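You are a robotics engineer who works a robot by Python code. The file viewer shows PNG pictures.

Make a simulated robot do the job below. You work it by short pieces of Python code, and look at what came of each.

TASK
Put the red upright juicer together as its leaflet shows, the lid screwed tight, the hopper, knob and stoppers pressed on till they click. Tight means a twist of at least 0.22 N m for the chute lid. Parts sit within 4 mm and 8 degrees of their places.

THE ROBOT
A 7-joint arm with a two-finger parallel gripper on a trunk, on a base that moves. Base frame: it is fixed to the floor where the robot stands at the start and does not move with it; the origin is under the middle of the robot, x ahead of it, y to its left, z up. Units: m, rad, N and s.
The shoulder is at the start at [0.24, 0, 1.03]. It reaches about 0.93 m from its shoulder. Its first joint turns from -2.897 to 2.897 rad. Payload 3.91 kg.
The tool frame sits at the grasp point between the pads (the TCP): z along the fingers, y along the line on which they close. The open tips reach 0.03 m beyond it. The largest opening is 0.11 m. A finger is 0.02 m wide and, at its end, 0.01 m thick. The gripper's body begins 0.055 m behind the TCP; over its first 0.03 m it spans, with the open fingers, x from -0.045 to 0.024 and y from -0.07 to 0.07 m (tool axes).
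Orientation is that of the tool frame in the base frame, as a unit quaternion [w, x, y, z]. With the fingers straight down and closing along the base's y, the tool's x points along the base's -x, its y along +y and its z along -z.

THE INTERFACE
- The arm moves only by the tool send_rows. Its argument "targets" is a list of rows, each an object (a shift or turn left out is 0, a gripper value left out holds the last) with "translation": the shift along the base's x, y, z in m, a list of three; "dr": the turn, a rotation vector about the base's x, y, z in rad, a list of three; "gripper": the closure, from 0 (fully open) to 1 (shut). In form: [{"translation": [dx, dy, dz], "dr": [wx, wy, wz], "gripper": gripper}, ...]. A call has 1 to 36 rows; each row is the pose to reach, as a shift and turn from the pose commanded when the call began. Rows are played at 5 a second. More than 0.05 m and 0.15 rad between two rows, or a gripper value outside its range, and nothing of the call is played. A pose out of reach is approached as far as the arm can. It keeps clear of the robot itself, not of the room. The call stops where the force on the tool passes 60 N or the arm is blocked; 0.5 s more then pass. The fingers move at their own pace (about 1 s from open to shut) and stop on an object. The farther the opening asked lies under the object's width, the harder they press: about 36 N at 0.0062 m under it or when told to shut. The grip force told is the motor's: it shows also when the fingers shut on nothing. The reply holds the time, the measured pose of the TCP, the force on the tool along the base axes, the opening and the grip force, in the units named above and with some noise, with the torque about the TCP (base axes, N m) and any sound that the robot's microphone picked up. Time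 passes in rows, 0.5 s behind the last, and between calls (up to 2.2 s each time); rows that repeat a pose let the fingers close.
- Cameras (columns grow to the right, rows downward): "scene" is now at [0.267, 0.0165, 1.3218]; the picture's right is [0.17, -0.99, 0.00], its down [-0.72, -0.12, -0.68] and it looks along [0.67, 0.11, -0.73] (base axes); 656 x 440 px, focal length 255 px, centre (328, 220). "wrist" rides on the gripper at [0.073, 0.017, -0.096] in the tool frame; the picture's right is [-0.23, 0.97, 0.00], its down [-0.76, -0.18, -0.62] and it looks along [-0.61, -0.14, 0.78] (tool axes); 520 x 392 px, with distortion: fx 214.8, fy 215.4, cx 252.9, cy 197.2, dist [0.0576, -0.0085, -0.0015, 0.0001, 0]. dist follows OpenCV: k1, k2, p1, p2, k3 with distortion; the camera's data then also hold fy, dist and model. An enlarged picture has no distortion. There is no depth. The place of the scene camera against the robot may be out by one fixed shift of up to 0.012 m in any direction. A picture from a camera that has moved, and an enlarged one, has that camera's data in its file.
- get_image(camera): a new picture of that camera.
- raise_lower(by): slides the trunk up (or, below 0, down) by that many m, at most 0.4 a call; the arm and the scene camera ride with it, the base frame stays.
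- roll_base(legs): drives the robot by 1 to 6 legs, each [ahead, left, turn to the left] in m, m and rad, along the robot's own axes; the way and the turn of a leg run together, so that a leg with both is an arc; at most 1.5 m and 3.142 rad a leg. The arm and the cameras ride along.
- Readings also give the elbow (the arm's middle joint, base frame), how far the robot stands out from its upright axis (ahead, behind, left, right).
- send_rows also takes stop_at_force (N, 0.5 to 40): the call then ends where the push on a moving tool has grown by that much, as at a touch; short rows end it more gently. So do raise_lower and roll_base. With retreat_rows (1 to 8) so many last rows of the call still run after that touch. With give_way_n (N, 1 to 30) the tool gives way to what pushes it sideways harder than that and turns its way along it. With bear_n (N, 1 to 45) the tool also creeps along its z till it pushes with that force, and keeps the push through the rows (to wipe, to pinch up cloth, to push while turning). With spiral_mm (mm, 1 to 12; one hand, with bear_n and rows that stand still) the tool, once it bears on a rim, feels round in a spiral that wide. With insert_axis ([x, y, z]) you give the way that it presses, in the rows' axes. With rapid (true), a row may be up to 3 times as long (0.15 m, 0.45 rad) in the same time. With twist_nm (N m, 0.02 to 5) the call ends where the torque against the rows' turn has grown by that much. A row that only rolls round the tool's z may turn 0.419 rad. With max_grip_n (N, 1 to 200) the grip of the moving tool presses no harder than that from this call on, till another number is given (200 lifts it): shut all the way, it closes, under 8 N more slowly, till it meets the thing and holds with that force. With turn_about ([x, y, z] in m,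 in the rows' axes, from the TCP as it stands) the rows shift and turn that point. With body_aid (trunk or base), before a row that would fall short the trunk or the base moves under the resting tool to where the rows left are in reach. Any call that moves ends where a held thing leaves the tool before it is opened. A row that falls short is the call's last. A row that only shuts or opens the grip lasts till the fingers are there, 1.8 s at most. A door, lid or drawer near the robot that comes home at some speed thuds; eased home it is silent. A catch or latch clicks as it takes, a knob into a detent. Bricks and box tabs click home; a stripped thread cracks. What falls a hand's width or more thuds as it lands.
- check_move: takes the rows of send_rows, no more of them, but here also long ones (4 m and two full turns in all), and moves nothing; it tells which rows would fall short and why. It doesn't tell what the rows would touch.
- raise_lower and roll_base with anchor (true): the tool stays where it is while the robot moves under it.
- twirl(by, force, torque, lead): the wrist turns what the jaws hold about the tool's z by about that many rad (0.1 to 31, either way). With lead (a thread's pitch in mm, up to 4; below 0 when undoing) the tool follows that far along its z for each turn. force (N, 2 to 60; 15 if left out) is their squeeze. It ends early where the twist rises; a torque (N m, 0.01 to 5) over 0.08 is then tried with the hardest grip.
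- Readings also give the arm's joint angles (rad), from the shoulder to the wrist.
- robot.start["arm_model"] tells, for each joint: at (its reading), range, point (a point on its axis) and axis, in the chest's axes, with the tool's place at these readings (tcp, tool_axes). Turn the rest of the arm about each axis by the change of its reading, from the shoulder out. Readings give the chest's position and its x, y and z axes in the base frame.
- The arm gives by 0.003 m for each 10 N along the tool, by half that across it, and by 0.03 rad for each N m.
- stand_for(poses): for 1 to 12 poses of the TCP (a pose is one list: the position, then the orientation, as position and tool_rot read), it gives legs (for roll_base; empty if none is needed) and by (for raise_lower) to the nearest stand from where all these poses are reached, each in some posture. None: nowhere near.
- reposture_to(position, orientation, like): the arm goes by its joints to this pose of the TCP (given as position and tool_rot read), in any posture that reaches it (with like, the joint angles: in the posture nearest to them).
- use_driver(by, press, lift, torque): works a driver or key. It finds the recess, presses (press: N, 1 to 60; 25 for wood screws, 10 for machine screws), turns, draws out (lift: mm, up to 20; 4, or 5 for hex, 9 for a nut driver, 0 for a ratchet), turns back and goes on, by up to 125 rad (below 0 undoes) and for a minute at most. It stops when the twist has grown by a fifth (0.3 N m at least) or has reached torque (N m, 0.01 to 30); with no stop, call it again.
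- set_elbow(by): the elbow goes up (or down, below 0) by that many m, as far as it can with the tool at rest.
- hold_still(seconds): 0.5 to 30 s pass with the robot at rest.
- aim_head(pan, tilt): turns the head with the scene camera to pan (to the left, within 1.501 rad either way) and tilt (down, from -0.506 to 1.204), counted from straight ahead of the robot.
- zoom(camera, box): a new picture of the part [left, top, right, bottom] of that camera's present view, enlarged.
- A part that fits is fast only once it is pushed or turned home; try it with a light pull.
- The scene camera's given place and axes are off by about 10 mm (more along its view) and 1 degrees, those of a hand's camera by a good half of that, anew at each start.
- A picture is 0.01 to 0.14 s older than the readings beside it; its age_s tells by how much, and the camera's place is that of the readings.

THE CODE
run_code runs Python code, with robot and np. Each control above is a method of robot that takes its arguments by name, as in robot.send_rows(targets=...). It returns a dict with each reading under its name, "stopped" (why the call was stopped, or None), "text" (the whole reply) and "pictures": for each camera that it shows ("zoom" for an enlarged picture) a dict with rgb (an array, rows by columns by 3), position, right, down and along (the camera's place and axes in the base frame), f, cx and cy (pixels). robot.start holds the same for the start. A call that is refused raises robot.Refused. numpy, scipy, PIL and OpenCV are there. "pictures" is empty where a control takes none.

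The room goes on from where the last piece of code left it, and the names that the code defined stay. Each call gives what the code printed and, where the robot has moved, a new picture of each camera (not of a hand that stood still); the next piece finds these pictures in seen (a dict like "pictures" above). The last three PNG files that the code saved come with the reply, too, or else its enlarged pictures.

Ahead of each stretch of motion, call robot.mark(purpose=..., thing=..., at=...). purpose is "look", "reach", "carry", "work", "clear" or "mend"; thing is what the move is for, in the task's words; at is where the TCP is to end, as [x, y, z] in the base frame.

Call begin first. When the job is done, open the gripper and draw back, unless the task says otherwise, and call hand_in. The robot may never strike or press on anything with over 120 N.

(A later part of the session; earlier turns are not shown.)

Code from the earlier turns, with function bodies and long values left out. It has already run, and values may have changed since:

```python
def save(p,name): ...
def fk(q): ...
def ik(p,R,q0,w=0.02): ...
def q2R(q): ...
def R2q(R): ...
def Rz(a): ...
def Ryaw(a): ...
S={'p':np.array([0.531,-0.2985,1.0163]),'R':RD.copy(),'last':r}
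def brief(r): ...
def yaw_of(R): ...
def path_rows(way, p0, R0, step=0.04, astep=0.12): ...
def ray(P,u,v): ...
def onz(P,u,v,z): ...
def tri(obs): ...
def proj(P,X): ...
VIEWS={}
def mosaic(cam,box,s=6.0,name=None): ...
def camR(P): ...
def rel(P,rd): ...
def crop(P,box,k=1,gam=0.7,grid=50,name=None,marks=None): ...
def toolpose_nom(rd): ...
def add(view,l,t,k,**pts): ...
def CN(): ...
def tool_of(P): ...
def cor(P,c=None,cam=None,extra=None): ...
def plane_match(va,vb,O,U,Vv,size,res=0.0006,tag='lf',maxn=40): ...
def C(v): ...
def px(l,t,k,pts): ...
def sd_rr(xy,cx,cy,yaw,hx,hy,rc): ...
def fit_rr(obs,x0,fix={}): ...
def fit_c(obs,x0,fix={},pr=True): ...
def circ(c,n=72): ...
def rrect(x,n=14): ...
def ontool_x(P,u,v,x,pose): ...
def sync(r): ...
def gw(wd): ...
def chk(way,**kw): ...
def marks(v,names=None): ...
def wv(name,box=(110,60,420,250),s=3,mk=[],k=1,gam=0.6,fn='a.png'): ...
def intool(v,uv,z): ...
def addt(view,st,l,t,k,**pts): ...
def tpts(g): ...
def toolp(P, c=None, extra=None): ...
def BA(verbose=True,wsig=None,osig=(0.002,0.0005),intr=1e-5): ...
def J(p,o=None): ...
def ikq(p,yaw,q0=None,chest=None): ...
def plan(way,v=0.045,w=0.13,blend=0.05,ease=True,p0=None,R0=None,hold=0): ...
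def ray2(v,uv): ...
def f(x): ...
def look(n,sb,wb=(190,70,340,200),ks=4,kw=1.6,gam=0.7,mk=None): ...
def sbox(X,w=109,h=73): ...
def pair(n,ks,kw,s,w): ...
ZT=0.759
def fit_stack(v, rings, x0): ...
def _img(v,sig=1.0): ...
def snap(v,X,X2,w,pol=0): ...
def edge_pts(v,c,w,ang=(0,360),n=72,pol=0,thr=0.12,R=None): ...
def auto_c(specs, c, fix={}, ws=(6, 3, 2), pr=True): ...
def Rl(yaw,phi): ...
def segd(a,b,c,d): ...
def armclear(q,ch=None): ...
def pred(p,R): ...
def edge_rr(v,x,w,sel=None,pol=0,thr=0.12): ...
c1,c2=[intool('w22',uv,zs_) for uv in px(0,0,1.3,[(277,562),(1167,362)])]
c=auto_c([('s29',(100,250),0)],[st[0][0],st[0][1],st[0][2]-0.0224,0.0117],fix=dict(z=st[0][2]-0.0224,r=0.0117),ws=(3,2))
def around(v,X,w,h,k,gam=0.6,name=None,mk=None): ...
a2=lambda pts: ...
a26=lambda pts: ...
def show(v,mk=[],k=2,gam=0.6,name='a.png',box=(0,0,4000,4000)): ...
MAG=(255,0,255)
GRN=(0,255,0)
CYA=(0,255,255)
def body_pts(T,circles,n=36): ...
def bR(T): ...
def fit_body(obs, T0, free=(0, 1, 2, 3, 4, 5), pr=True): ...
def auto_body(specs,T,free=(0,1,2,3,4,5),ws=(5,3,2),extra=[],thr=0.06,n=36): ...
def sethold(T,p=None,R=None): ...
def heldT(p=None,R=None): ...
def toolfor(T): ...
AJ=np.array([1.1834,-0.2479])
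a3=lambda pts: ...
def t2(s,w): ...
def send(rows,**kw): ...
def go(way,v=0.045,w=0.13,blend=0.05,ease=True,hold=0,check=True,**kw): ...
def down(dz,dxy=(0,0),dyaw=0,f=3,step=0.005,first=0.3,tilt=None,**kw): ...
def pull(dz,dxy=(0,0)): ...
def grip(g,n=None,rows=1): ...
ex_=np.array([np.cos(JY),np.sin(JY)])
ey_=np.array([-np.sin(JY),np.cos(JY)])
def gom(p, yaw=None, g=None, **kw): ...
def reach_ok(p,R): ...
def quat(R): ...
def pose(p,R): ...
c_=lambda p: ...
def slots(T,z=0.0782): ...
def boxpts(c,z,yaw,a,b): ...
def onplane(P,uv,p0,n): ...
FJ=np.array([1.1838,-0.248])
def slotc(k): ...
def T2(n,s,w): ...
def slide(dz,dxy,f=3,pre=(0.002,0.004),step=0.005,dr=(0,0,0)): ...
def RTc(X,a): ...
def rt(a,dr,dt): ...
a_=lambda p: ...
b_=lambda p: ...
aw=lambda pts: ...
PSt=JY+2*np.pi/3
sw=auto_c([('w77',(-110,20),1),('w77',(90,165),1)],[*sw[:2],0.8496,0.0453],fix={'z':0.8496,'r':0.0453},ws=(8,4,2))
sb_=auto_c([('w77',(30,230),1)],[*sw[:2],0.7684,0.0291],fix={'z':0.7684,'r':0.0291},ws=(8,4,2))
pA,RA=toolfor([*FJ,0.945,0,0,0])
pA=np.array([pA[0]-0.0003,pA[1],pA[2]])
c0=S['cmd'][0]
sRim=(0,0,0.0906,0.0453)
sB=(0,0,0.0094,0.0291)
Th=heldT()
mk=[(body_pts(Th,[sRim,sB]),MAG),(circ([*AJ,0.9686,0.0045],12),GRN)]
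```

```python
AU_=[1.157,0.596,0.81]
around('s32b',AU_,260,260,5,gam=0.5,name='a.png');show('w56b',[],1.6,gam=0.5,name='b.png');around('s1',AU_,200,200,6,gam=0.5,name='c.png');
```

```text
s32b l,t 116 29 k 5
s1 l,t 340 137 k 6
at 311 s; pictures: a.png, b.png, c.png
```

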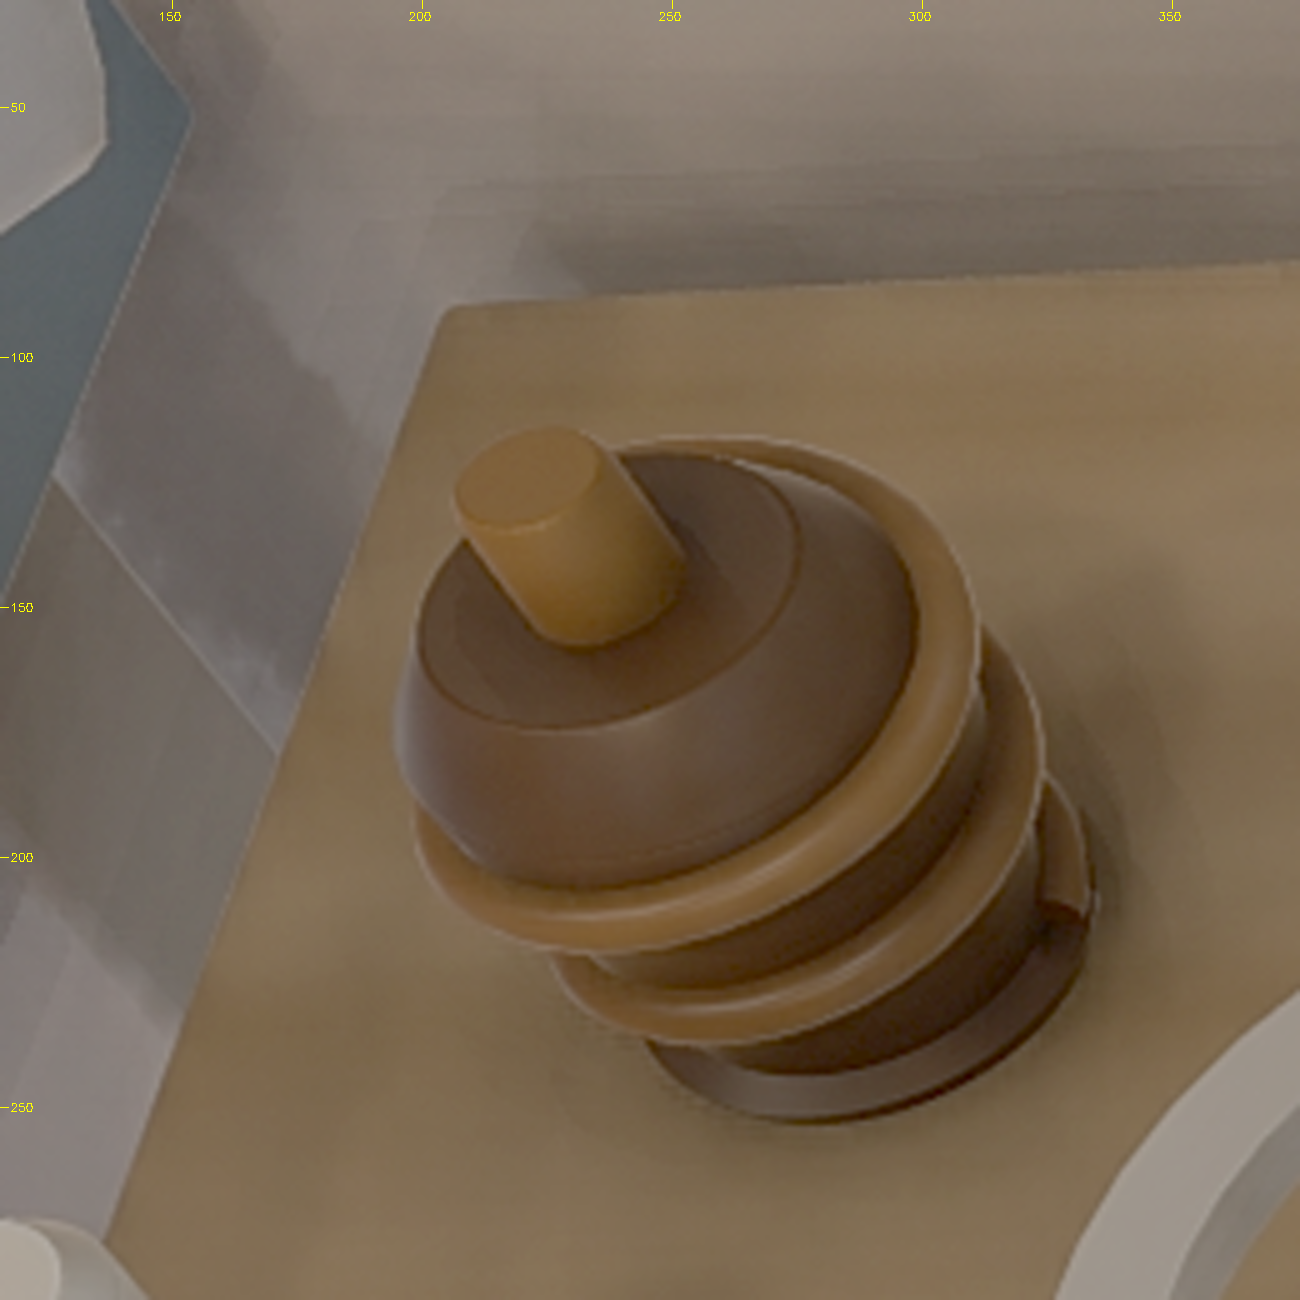

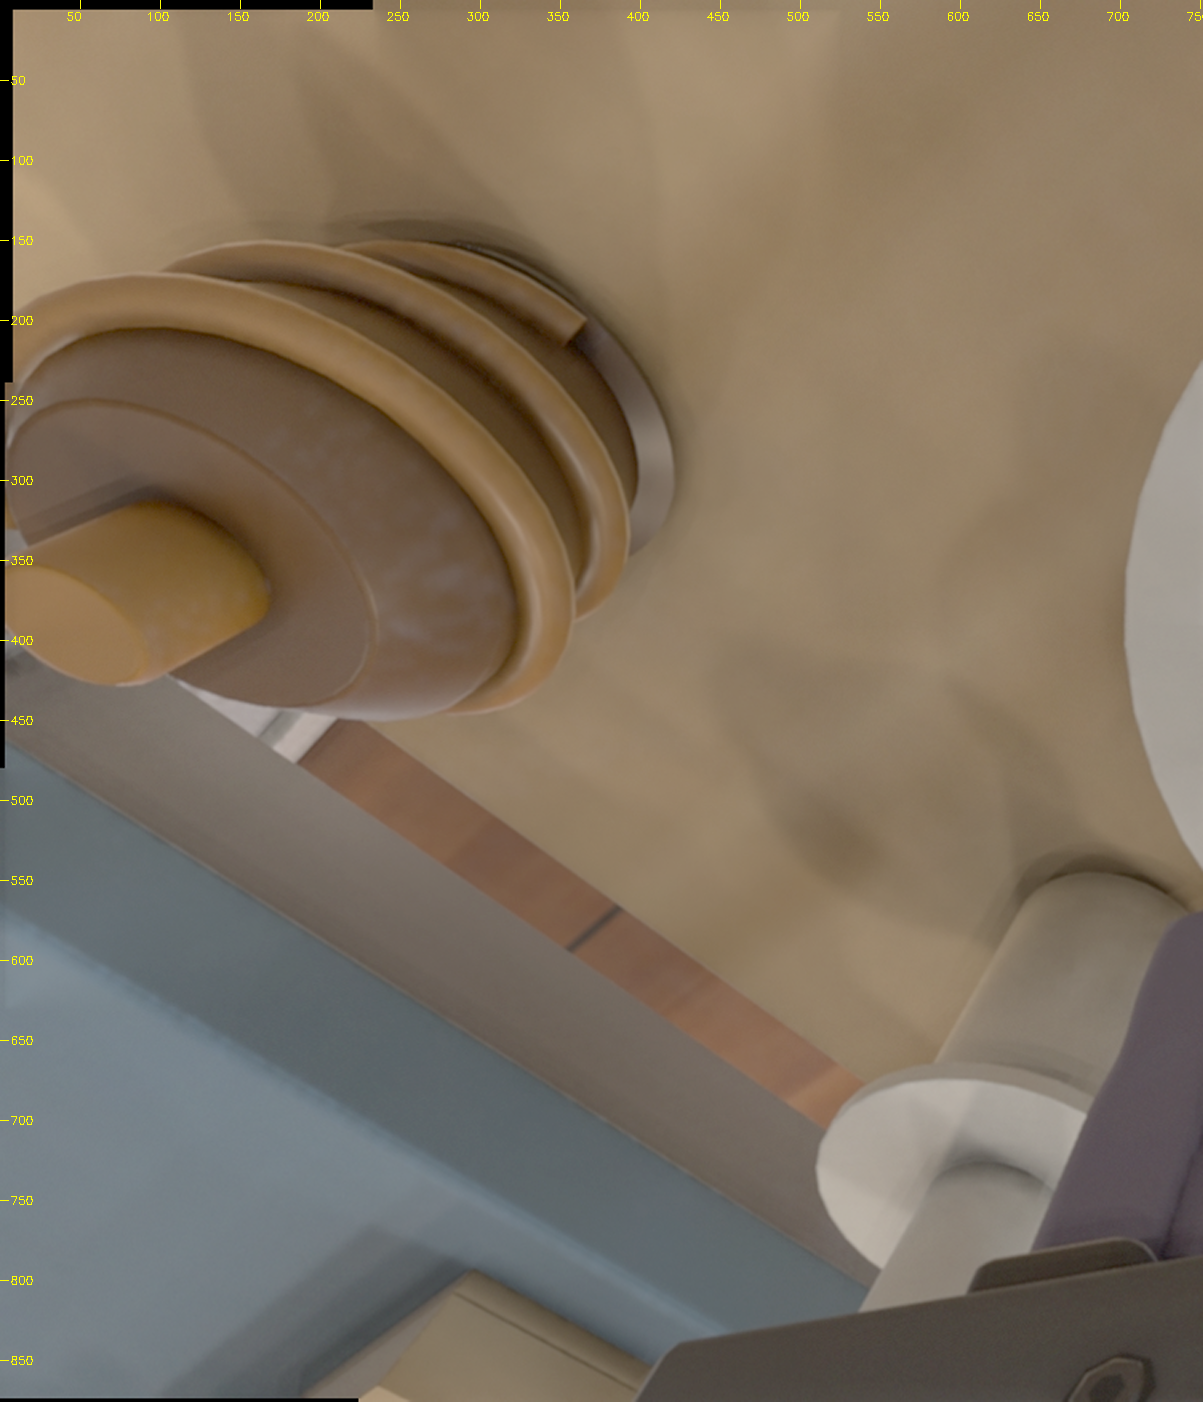

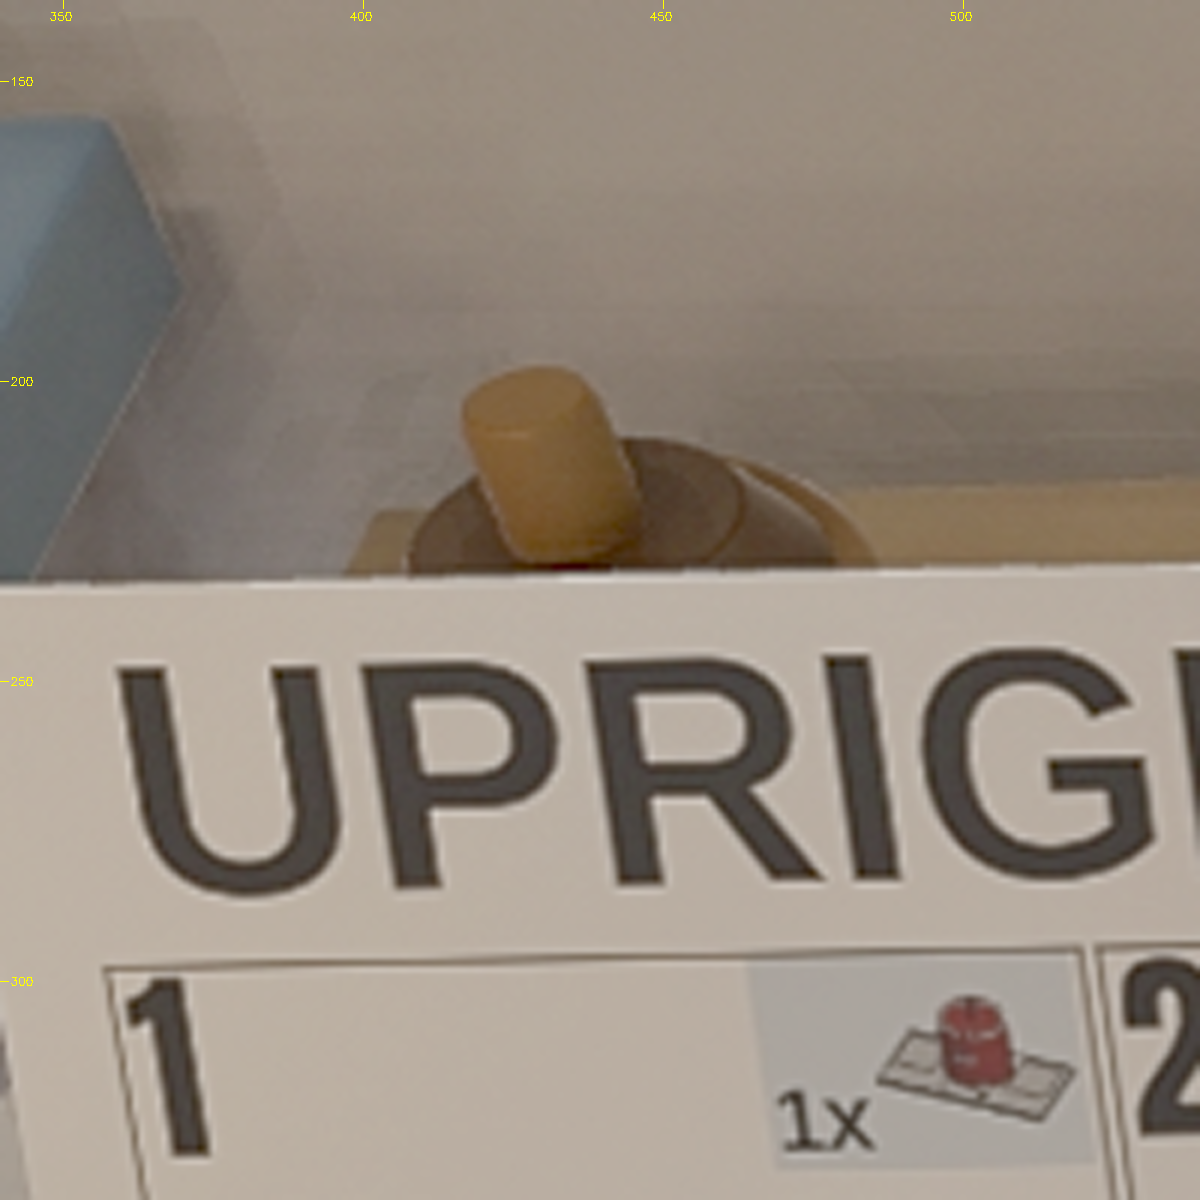

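```python
print(list(VIEWS.keys()))
print({k:(v if not isinstance(v,dict) else list(v.keys())) for k,v in S.items()})
show('s1',k=1.5,name='leaf.png',box=(330,220,1195,795))
```

```text
['s1', 's2', 'w2', 'f0', 'w3', 's3', 'w4', 's4', 'w5', 'w6', 's5', 'w7', 's6', 'w8', 's7', 'w9', 's8', 's9', 'w10', 's10', 'w11', 's11', 'w12', 's12', 'w13', 's13', 'w14', 's15', 'w15', 's16', 'w16', 'w17', 'w18', 's19', 'w19', 'w20', 'w21', 'w22', 's22', 's23', 'w23', 's24', 'w24', 'w25', 's26', 'w26', 'w27', 'w28', 's29', 'w29', 'w29b', 's30', 'w30', 's31', 'w31', 's31b', 's32', 'w32', 'w32b', 's32b', 's33', 'w33', 's34', 'w34', 'w34b', 's35', 'w35', 's36', 'w36', 's37', 'w37', 's38', 'w38', 'w39', 's39', 'w39b', 'w39c', 'w40', 'w41', 'w42', 's42', 'w43', 's43', 'w44', 's44', 'w45', 'w45b', 'w45c', 'w45d', 'w46', 's47', 's47r', 's47l', 'w48', 's48', 'w49', 's49', 'w50', 's50', 'w51', 's51', 'w52', 'w53', 's53', 'w54', 's54', 'w55', 's55', 'w56', 's56', 'w56b', 'w57', 's57', 'w58', 's58', 'w59', 's59', 'w60', 's60', 'w61', 's61', 'w62', 's62', 'w63', 's63', 'w64', 's64', 's65', 'w66', 'w67', 'w68', 's68', 'w69', 's69', 's70', 'w71', 'w72', 'w73', 's73', 'w74', 's74', 'w75', 's75', 'w76', 's76', 'w77', 'w78', 's78', 'w79', 's79']
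{'p': array([ 1.1822, -0.248 ,  1.0245]), 'R': array([[ 0.6039, -0.797 , -0.0017],
       [-0.797 , -0.6039, -0.0014],
       [ 0.0001,  0.0022, -1.    ]]), 'last': ['stopped', 'text', 't', 'position', 'tool_rot', 'force', 'wrist_torque', 'width', 'finger_force', 'joint angles', 'elbow', "joints allow a turn about the tool's z of", 'trunk travel left (down, up)', 'robot x, y, heading', 'stands out', 'chest position', 'chest axes', 'head pan, tilt', 'stopped in row 8', 'pictures'], 'yaw': np.float64(2.2192054039361024), 'W': ['position', 'right', 'down', 'along', 'f', 'cx', 'cy', 'fy', 'dist', 'model', 'age_s'], 'h': (array([ 0.0004, -0.0004,  0.1107]), array([[ 0.6034, -0.7975, -0.0004],
       [-0.7975, -0.6034,  0.003 ],
       [-0.0026, -0.0015, -1.    ]])), 'cmd': None}
at 311 s; pictures: leaf.png
```

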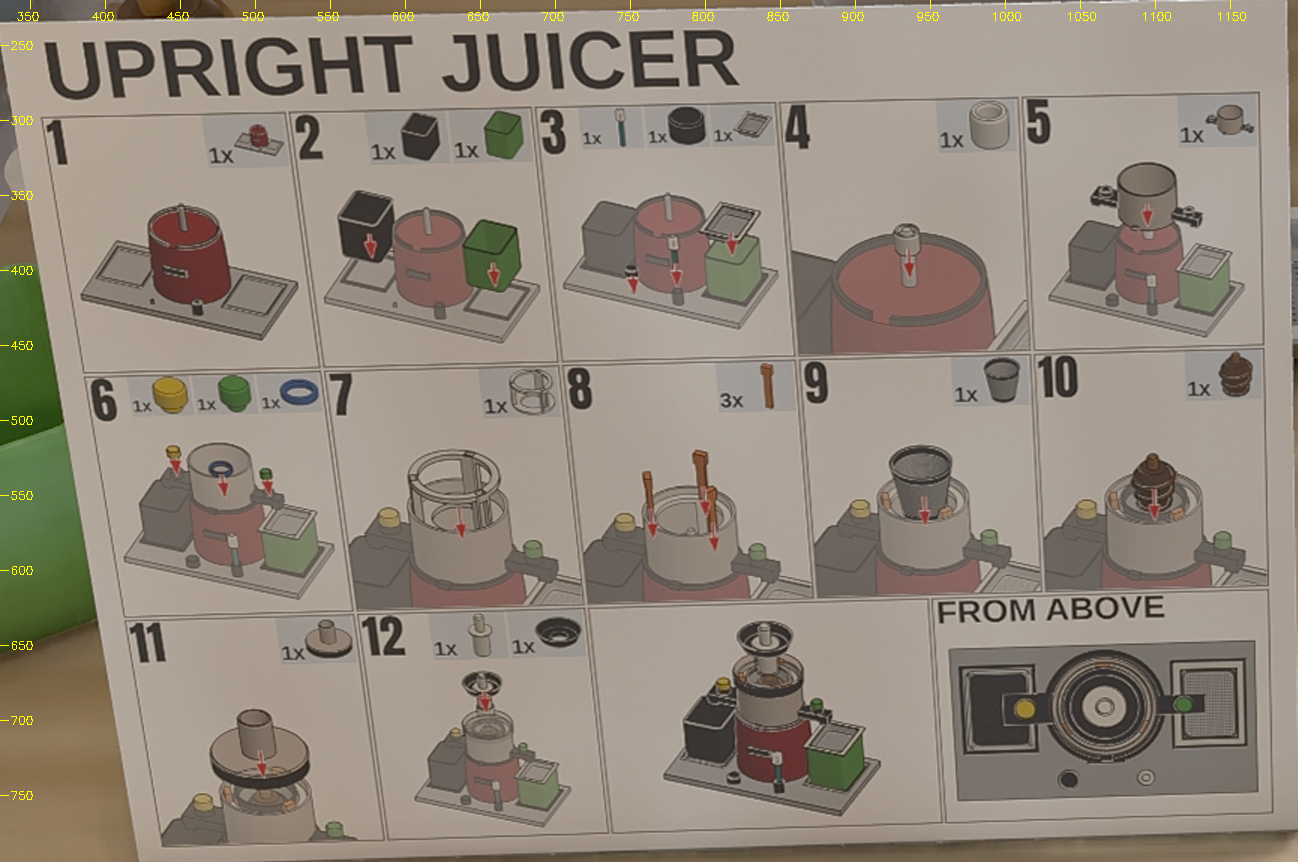

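```python
from PIL import Image
r=robot.get_image(camera='scene'); Image.fromarray(r['pictures']['scene']['rgb']).resize((1312,880)).save('a.png')
print(r['text'])
print(around('s32b',(1.157,0.596,0.81),110,130,6,name='b.png'))
print(around('s1',(1.157,0.596,0.81),110,130,6,name='c.png'))
```

```text
taken
s32b l,t 191 94 k 6
[[[113 103  99]
  [113 103  99]
  [113 103  99]
  ...
  [255 255   0]
  [120  98  72]
  [120  98  72]]

 [[113 103  99]
  [113 103  99]
  [113 103  99]
  ...
  [255 255   0]
  [120  98  72]
  [120  98  72]]

 [[113 103  99]
  [113 103  99]
  [113 103  99]
  ...
  [255 255   0]
  [120  98  72]
  [120  98  72]]

 ...

 [[107  86  61]
  [107  86  61]
  [107  86  61]
  ...
  [ 42  19   0]
  [ 42  18   0]
  [ 42  18   0]]

 [[107  86  61]
  [107  86  61]
  [107  86  61]
  ...
  [ 41  18   0]
  [ 41  17   0]
  [ 41  17   0]]

 [[107  86  61]
  [107  86  61]
  [107  86  61]
  ...
  [ 41  18   0]
  [ 41  17   0]
  [ 41  17   0]]]
s1 l,t 385 172 k 6
[[[119 106  94]
  [119 106  94]
  [120 107  94]
  ...
  [130 117 102]
  [130 117 102]
  [130 117 102]]

 [[119 106  94]
  [119 106  94]
  [120 107  94]
  ...
  [130 117 102]
  [130 117 102]
  [130 117 102]]

 [[119 106  94]
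  [119 106  94]
  [120 107  95]
  ...
  [130 117 102]
  [130 117 102]
  [130 117 102]]

 ...

 [[177 164 150]
  [177 164 150]
  [177 164 150]
  ...
  [157 149 142]
  [157 149 142]
  [157 149 142]]

 [[177 164 150]
  [177 164 150]
  [177 164 150]
  ...
  [157 149 142]
  [157 149 142]
  [157 149 142]]

 [[177 164 150]
  [177 164 150]
  [177 164 150]
  ...
  [157 149 142]
  [157 149 142]
  [157 149 142]]]
at 311 s; pictures: a.png, b.png, c.png
```

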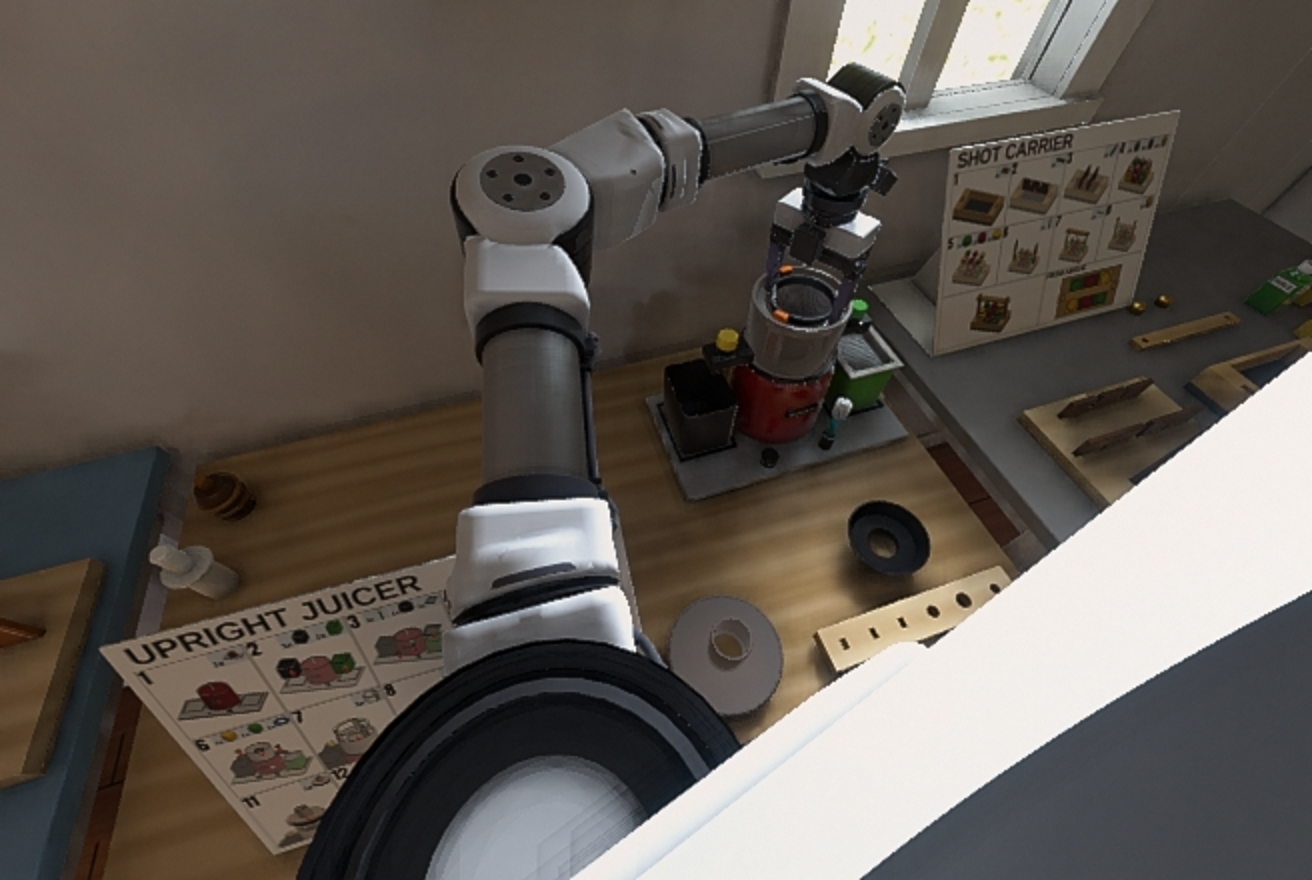

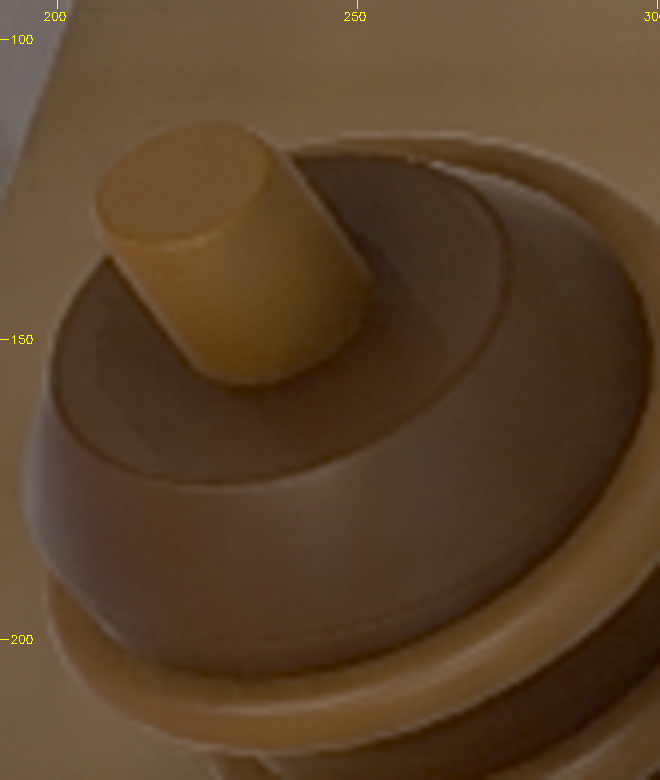

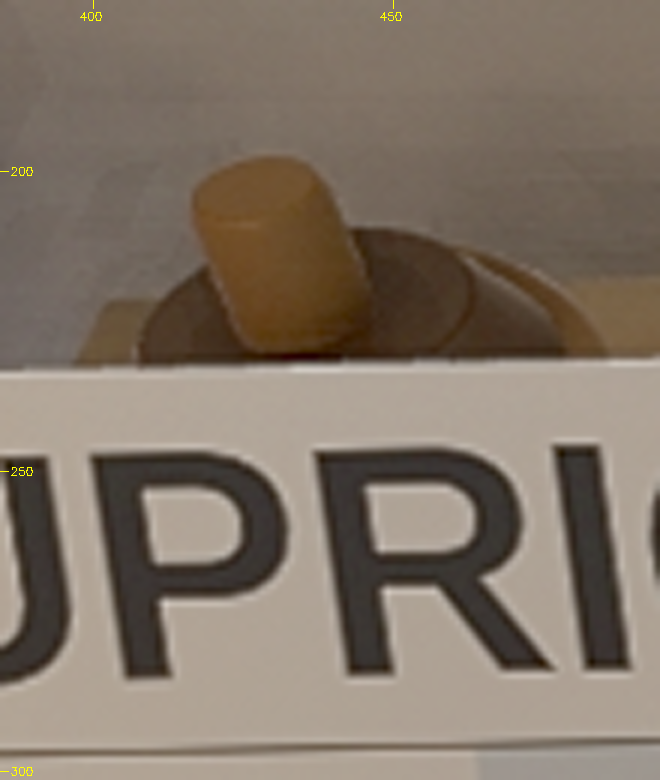

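```python
mosaic('scene',(60,220,169,310),s=6,name='s80a')
mosaic('scene',(320,235,490,370),s=6,name='s80b')
_=show('s80a',k=2,name='a.png')
_=show('s80b',k=1.3,name='b.png')
_=around('w56b',(1.157,0.596,0.83),110,130,6,name='c.png')
```

```text
w56b l,t 25 300 k 6
at 311 s; pictures: a.png, b.png, c.png
```

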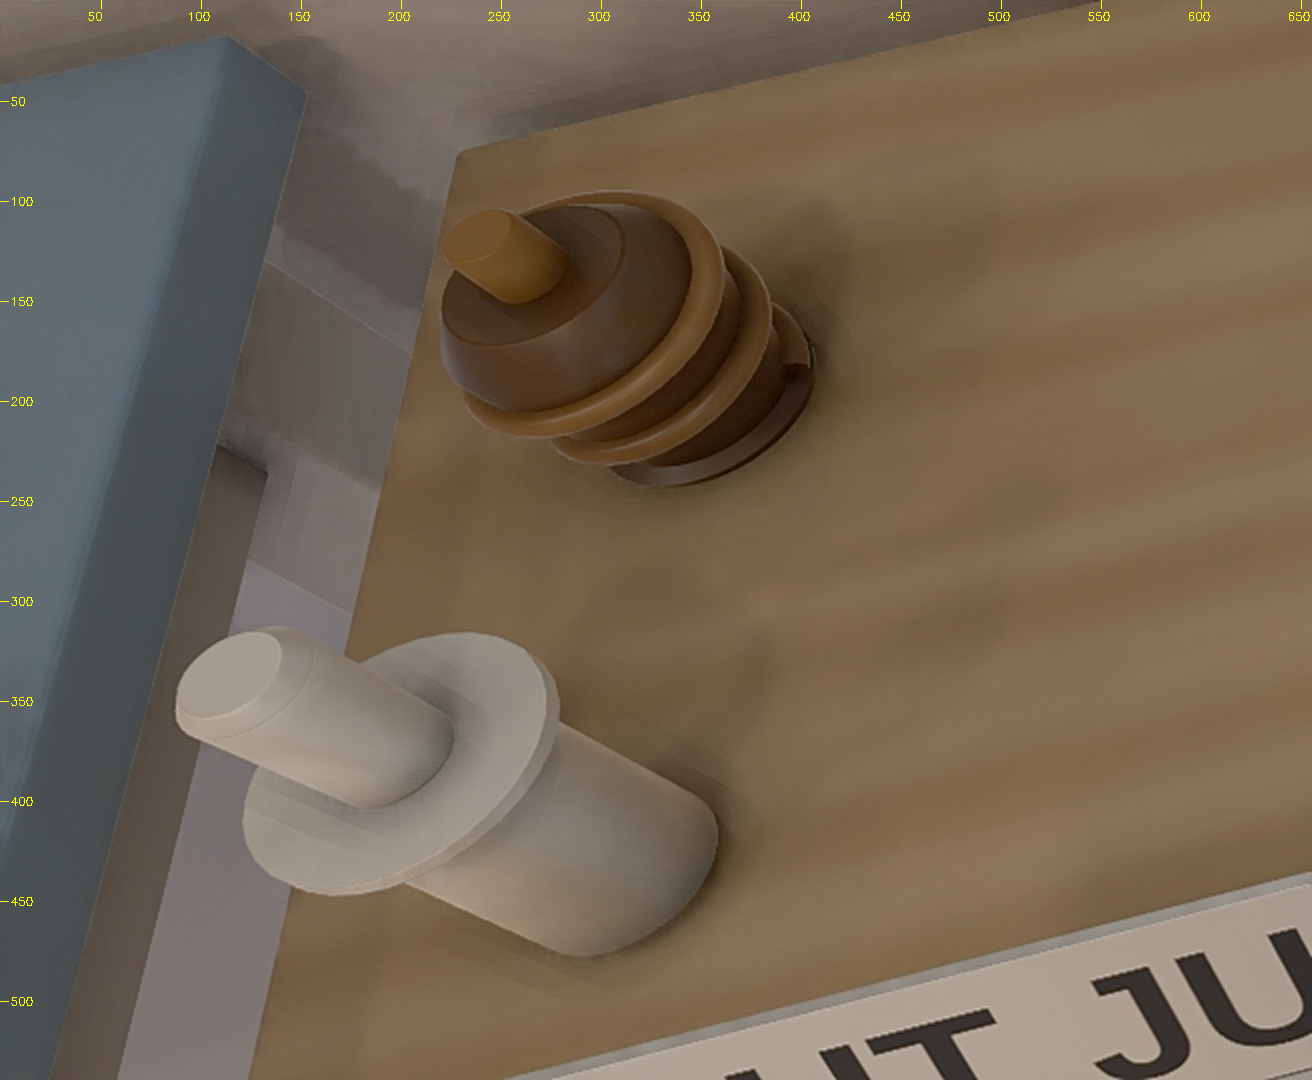

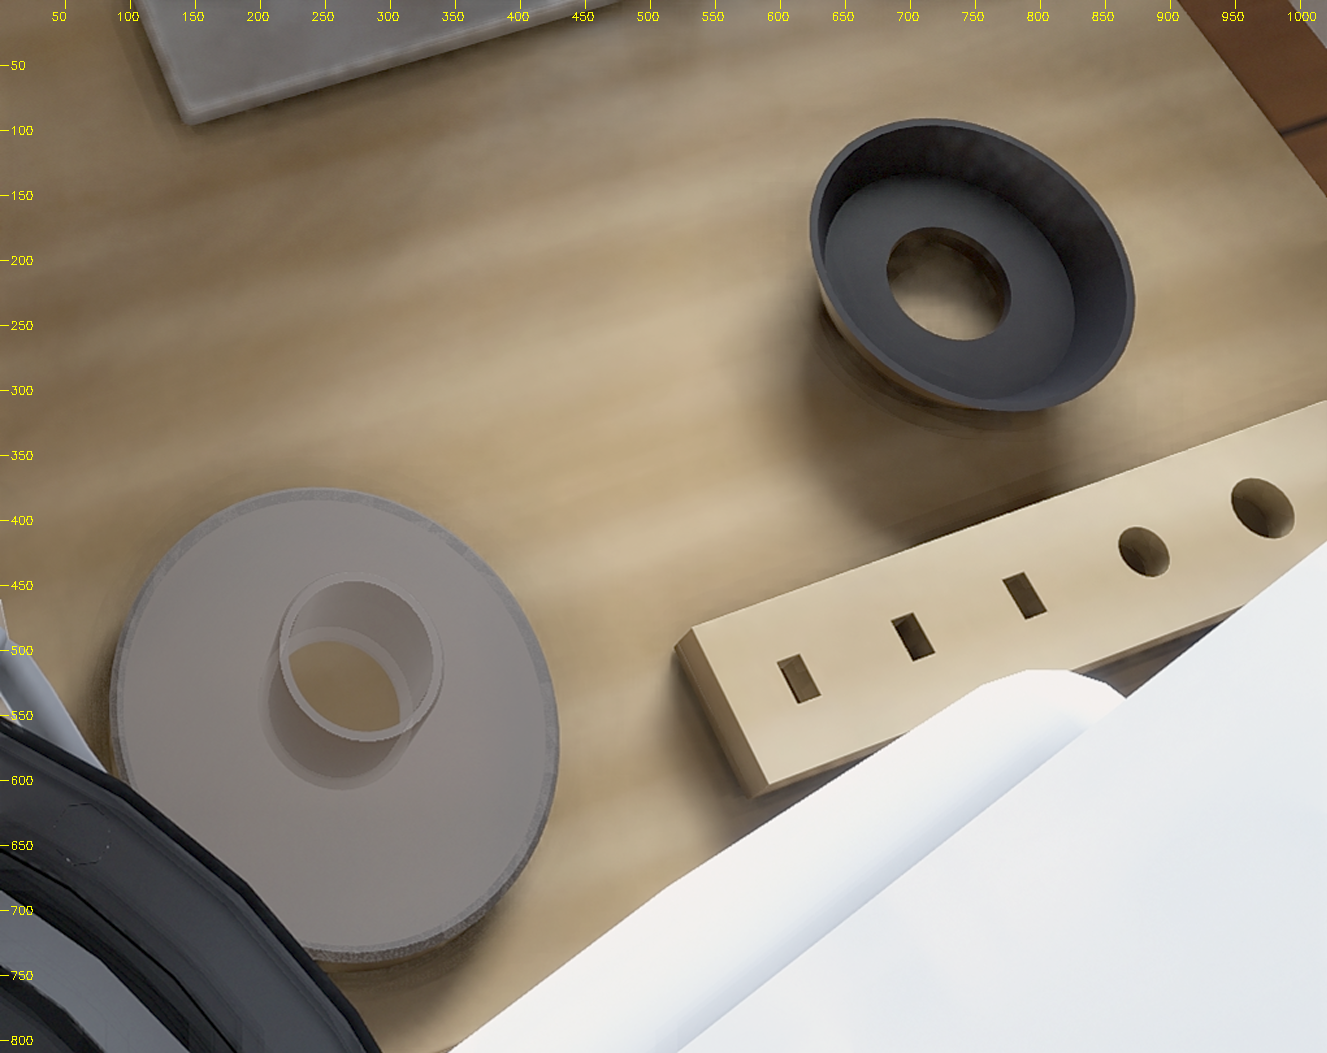

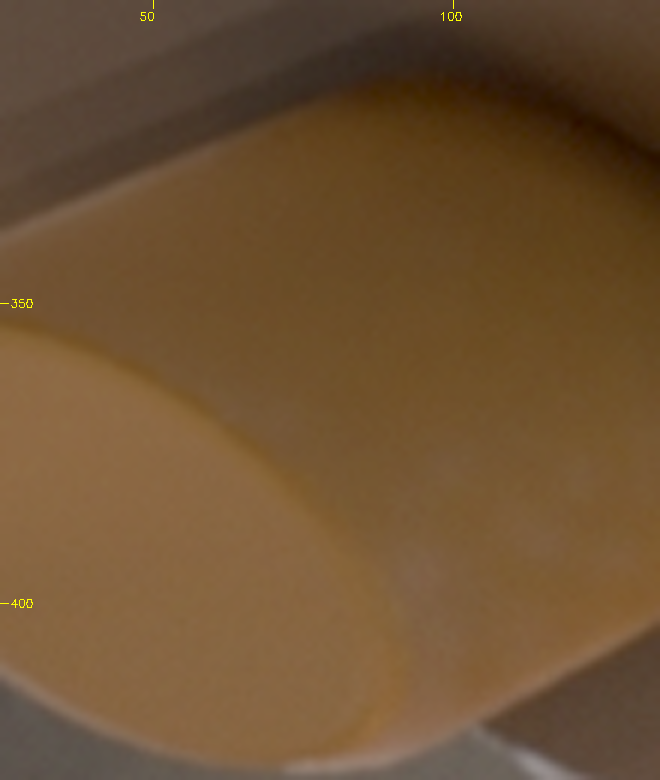

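```python
obs=[('s80a',(239,122.5)),('s32b',(221.3,124.8)),('s1',(427.5,203.7)),('w56b',(42.5,388.7))]
try:
    print(tri([(C(v),)+tuple(uv) for v,uv in obs]))
except Exception as e:
    print('e1',e)
    try: print(tri([(C(v),uv) for v,uv in obs]))
    except Exception as e: print('e2',e)
for v,uv in obs:
    print(v,[np.round(onz(C(v),uv[0],uv[1],z),4) for z in (0.845,0.855,0.865)])
import dis
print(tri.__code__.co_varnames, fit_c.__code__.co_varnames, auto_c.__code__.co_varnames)
```

```text
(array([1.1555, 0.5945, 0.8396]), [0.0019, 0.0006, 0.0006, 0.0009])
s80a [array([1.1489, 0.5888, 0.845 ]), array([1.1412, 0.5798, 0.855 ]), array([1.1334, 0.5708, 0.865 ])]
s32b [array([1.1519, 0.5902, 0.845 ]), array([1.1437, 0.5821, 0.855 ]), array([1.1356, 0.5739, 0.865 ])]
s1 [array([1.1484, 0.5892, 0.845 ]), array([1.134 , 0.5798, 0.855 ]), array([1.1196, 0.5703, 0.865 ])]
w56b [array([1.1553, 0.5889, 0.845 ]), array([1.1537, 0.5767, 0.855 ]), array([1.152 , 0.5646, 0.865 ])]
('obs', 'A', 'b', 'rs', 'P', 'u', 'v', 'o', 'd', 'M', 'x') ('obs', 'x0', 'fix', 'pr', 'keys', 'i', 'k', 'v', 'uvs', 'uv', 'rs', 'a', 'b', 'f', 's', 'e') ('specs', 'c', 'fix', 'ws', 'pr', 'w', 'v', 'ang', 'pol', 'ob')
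at 311 s; pictures: none, as the robot has not moved
```

```python
AU=np.array([1.1555,0.5945])
def rz(v,uv,c):
    # closest approach of ray to vertical axis at c -> (r,z)
    P=C(v); a=onz(P,uv[0],uv[1],0.7); b=onz(P,uv[0],uv[1],0.9)
    d=b-a; t=np.dot(np.array(c)-a[:2],d[:2])/np.dot(d[:2],d[:2]); X=a+t*d
    return np.round(np.linalg.norm(X[:2]-c),4),np.round(X[2],4)
# s32b points of the shoulder circle
sh=px(191,94,6,[(55,360),(70,430),(130,475),(210,486),(300,470),(400,425),(480,345),(510,270),(490,200),(440,165),(350,152),(100,265)])
pin=px(191,94,6,[(95,205),(115,238),(160,247),(220,228),(262,190),(268,155),(240,127),(200,121),(150,135),(110,170)])
pinb=px(191,94,6,[(200,372),(245,386),(300,375),(350,340),(372,300)])
sh2=px(0,0,2,[(443,300),(455,332),(495,345),(550,332),(600,295),(624,250),(612,220),(570,207)])
pin2=px(0,0,2,[(444,250),(460,263),(490,254),(514,232),(508,213),(485,211),(458,226)])
c=fit_c([('s32b',pin),('s80a',pin2)],[1.1555,0.5945,0.8396,0.007],fix={2:0.8396})
print(c)
c2=fit_c([('s32b',sh),('s80a',sh2)],[c[0],c[1],0.825,0.02],fix={0:c[0],1:c[1]});print(c2)
c3=fit_c([('s32b',pinb)],[c[0],c[1],0.825,0.008],fix={0:c[0],1:c[1]});print(c3)
bs=px(0,0,2,[(612,470),(640,484),(680,486),(730,472),(780,438),(810,395)])
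c4=fit_c([('s80a',bs)],[c[0],c[1],0.759,0.024],fix={0:c[0],1:c[1]});print(c4)
```

```text
Traceback (most recent call last):
  File "code165", line 13, in <module>
    c=fit_c([('s32b',pin),('s80a',pin2)],[1.1555,0.5945,0.8396,0.007],fix={2:0.8396})
  File "code19", line 15, in fit_c
    for k,v in fix.items(): x[keys.index(k)]=v
                              ~~~~~~~~~~^^^
ValueError: 2 is not in list
at 311 s; pictures: none, as the robot has not moved
```

```python
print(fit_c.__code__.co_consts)
c=fit_c([('s32b',pin),('s80a',pin2)],[1.1555,0.5945,0.8396,0.007],fix={'z':0.8396})
print(c)
c2=fit_c([('s32b',sh),('s80a',sh2)],[c[0],c[1],0.825,0.02],fix={'x':c[0],'y':c[1]});print(c2)
c3=fit_c([('s32b',pinb)],[c[0],c[1],0.825,0.008],fix={'x':c[0],'y':c[1]});print(c3)
bs=px(0,0,2,[(612,470),(640,484),(680,486),(730,472),(780,438),(810,395)])
c4=fit_c([('s80a',bs)],[c[0],c[1],0.759,0.024],fix={'x':c[0],'y':c[1]});print(c4)
```

```text
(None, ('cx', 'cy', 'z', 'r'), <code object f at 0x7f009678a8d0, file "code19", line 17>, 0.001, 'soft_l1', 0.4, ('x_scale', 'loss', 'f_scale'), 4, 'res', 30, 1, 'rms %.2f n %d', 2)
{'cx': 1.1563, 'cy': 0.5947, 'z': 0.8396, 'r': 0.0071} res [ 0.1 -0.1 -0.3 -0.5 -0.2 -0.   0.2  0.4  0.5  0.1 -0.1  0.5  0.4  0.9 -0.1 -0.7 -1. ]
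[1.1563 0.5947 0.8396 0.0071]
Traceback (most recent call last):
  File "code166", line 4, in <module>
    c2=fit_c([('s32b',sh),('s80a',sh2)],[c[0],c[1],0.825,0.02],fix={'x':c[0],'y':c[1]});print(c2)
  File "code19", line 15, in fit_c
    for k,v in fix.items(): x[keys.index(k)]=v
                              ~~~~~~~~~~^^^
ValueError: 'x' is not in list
at 311 s; pictures: none, as the robot has not moved
```

```python
fx={'cx':c[0],'cy':c[1]}
c2=fit_c([('s32b',sh),('s80a',sh2)],[c[0],c[1],0.825,0.02],fix=fx)
c3=fit_c([('s32b',pinb)],[c[0],c[1],0.825,0.008],fix=fx)
bs=px(0,0,2,[(612,470),(640,484),(680,486),(730,472),(780,438),(810,395)])
c4=fit_c([('s80a',bs)],[c[0],c[1],0.759,0.024],fix=fx)
co=px(191,94,6,[(130,650),(220,678),(330,665),(450,612),(570,520),(640,420),(650,340)])
c5=fit_c([('s32b',co)],[c[0],c[1],0.815,0.026],fix=fx)
_=show('w56b',k=1.6,name='a.png')
_=show('s1',k=4,name='b.png',box=(1015,450,1185,620))
```

```text
{'cx': 1.1563, 'cy': 0.5947, 'z': 0.8218, 'r': 0.0189} res [-0.2 -0.1  0.  -0.2 -0.5 -0.3 -0.4  0.2  0.6  0.6  0.4  0.  -0.1 -0.2  0.2  0.7  0.5  0.3 -0.5 -0.8]
{'cx': 1.1563, 'cy': 0.5947, 'z': 0.8224, 'r': 0.0079} res [ 0.   0.1  0.1 -0.1 -0.1]
{'cx': 1.1563, 'cy': 0.5947, 'z': 0.7594, 'r': 0.0247} res [ 0.2 -0.2 -0.2  0.2  0.2 -0.3]
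{'cx': 1.1563, 'cy': 0.5947, 'z': 0.8076, 'r': 0.0261} res [ 1.8  2.6  1.8 -0.  -1.2 -1.2 -1.2]
at 311 s; pictures: a.png, b.png
```

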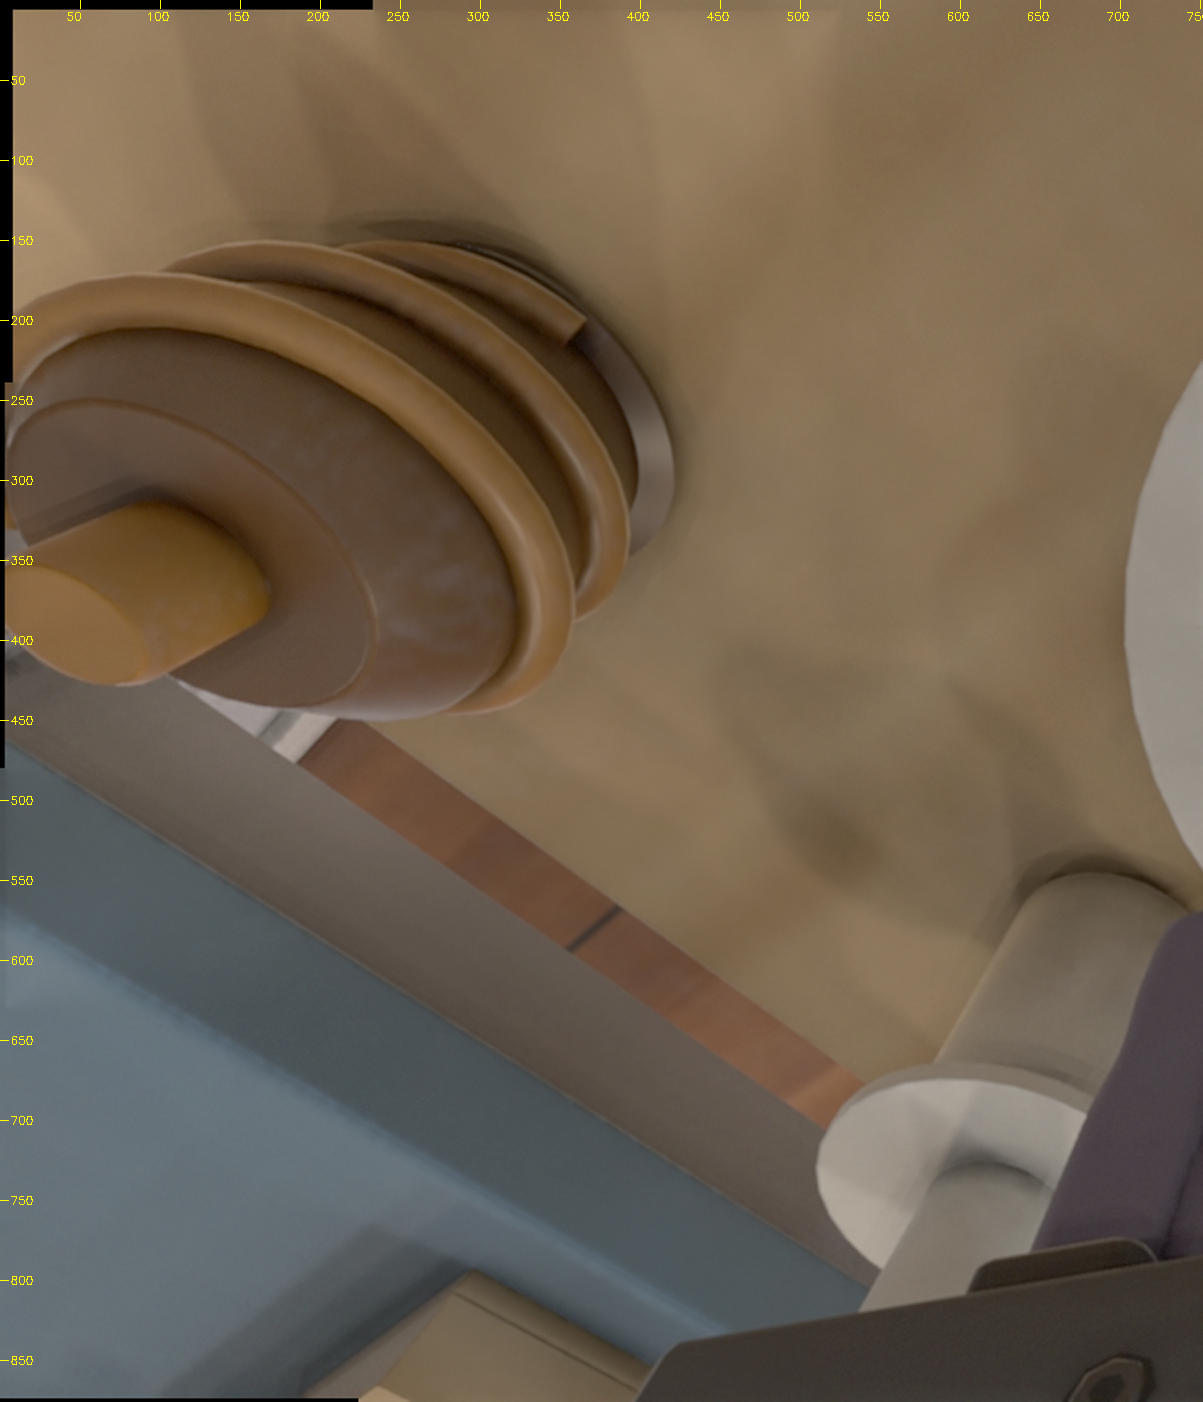

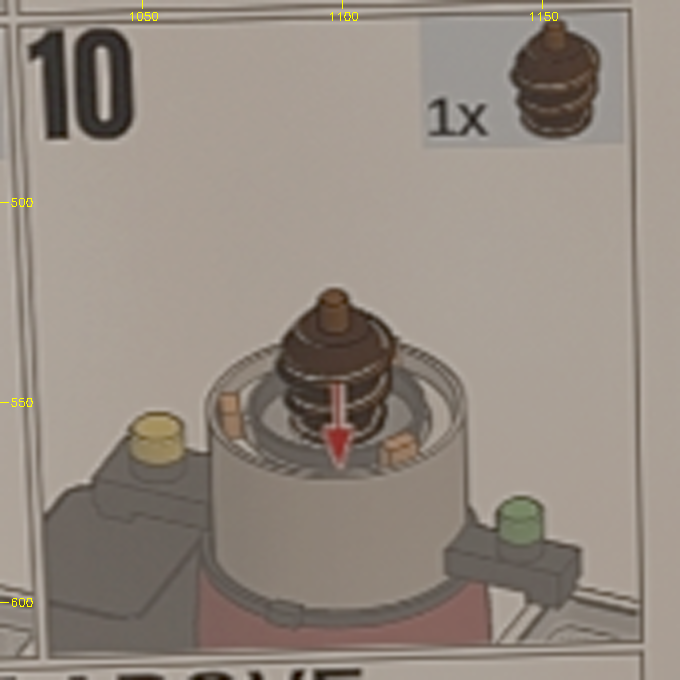

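```python
AU=np.array([1.1563,0.5947])
print(S['last']['text'])
print(ex_,ey_)
def P_(x,y,z): return np.array([x,y,z],float)
def testp(p,R,d):
    p=np.array(p,float)-np.array([d[0],d[1],0])
    dp=p-S['p']; from scipy.spatial.transform import Rotation as Ro
    dr=Ro.from_matrix(R@S['R'].T).as_rotvec()
    rows=[{'translation':[0,0,0.06]},{'translation':[float(dp[0]),float(dp[1]),float(max(dp[2],0.06))],'dr':list(map(float,dr))},{'translation':list(map(float,dp)),'dr':list(map(float,dr))}]
    return robot.check_move(targets=rows)['text']
for dd in (0.04,0.05,0.06):
    d=dd*np.array(ey_[:2])
    print('d',dd)
    print(' auger',testp((AU[0],AU[1],0.853),Ryaw(1.7),d))
    print(' pusher top',testp((1.1827,-0.248,1.21),Ryaw(1.7),d))
    print(' lid',testp((0.825,-0.068,0.83),Ryaw(1.7),d))
```

```text
t: 311.4
position: [1.1835, -0.2458, 1.0245]
tool_rot: [0.0, 0.895, -0.445, -0.001]
force: [-0.1, 0.2, 0.9]
wrist_torque: [0.04, -0.02, 0.03]
width: 0.0902
finger_force: 17.4
joint angles: [0.274, 1.782, 1.676, 1.304, 1.339, 1.529, -0.284]
elbow: [1.0215, 0.0771, 1.2376]
joints allow a turn about the tool's z of: [3.316, -2.793]
trunk travel left (down, up): [-0.68, 0.002]
robot x, y, heading: [0.4421, -0.0021, 0.354]
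stands out: [0.668, 0.34, 0.34, 0.59]
chest position: [0.5748, 0.0494, 1.1664]
chest axes: [[0.9375, 0.3481, 0.0001], [-0.3481, 0.9375, 0.0], [-0.0001, 0.0, 1.0]]
head pan, tilt: [-0.55, 0.951]
stopped in row 8: the force on the tool changed by as much as was asked; the commanded pose now lies on the row's line, as far along as the tool got
[0.9925 0.1223] [-0.1223  0.9925]
d 0.04
 auger every row is in reach
 pusher top every row is in reach
 lid would fall short: row 3 (row 3: joint 4 at its end (1 is at the shoulder); short by 0.234 m and 0.0 rad; another posture of the arm reaches the last pose; with body_aid the robot looks for a place from which the rows are in reach)
d 0.05
 auger every row is in reach
 pusher top every row is in reach
 lid would fall short: row 3 (row 3: joint 4 at its end (1 is at the shoulder); short by 0.212 m and 0.0 rad; another posture of the arm reaches the last pose; with body_aid the robot looks for a place from which the rows are in reach)
d 0.06
 auger every row is in reach
 pusher top every row is in reach
 lid would fall short: row 3 (row 3: joint 4 at its end (1 is at the shoulder); short by 0.18 m and 0.0 rad; another posture of the arm reaches the last pose; with body_aid the robot looks for a place from which the rows are in reach)
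at 311 s; pictures: scene, wrist
```

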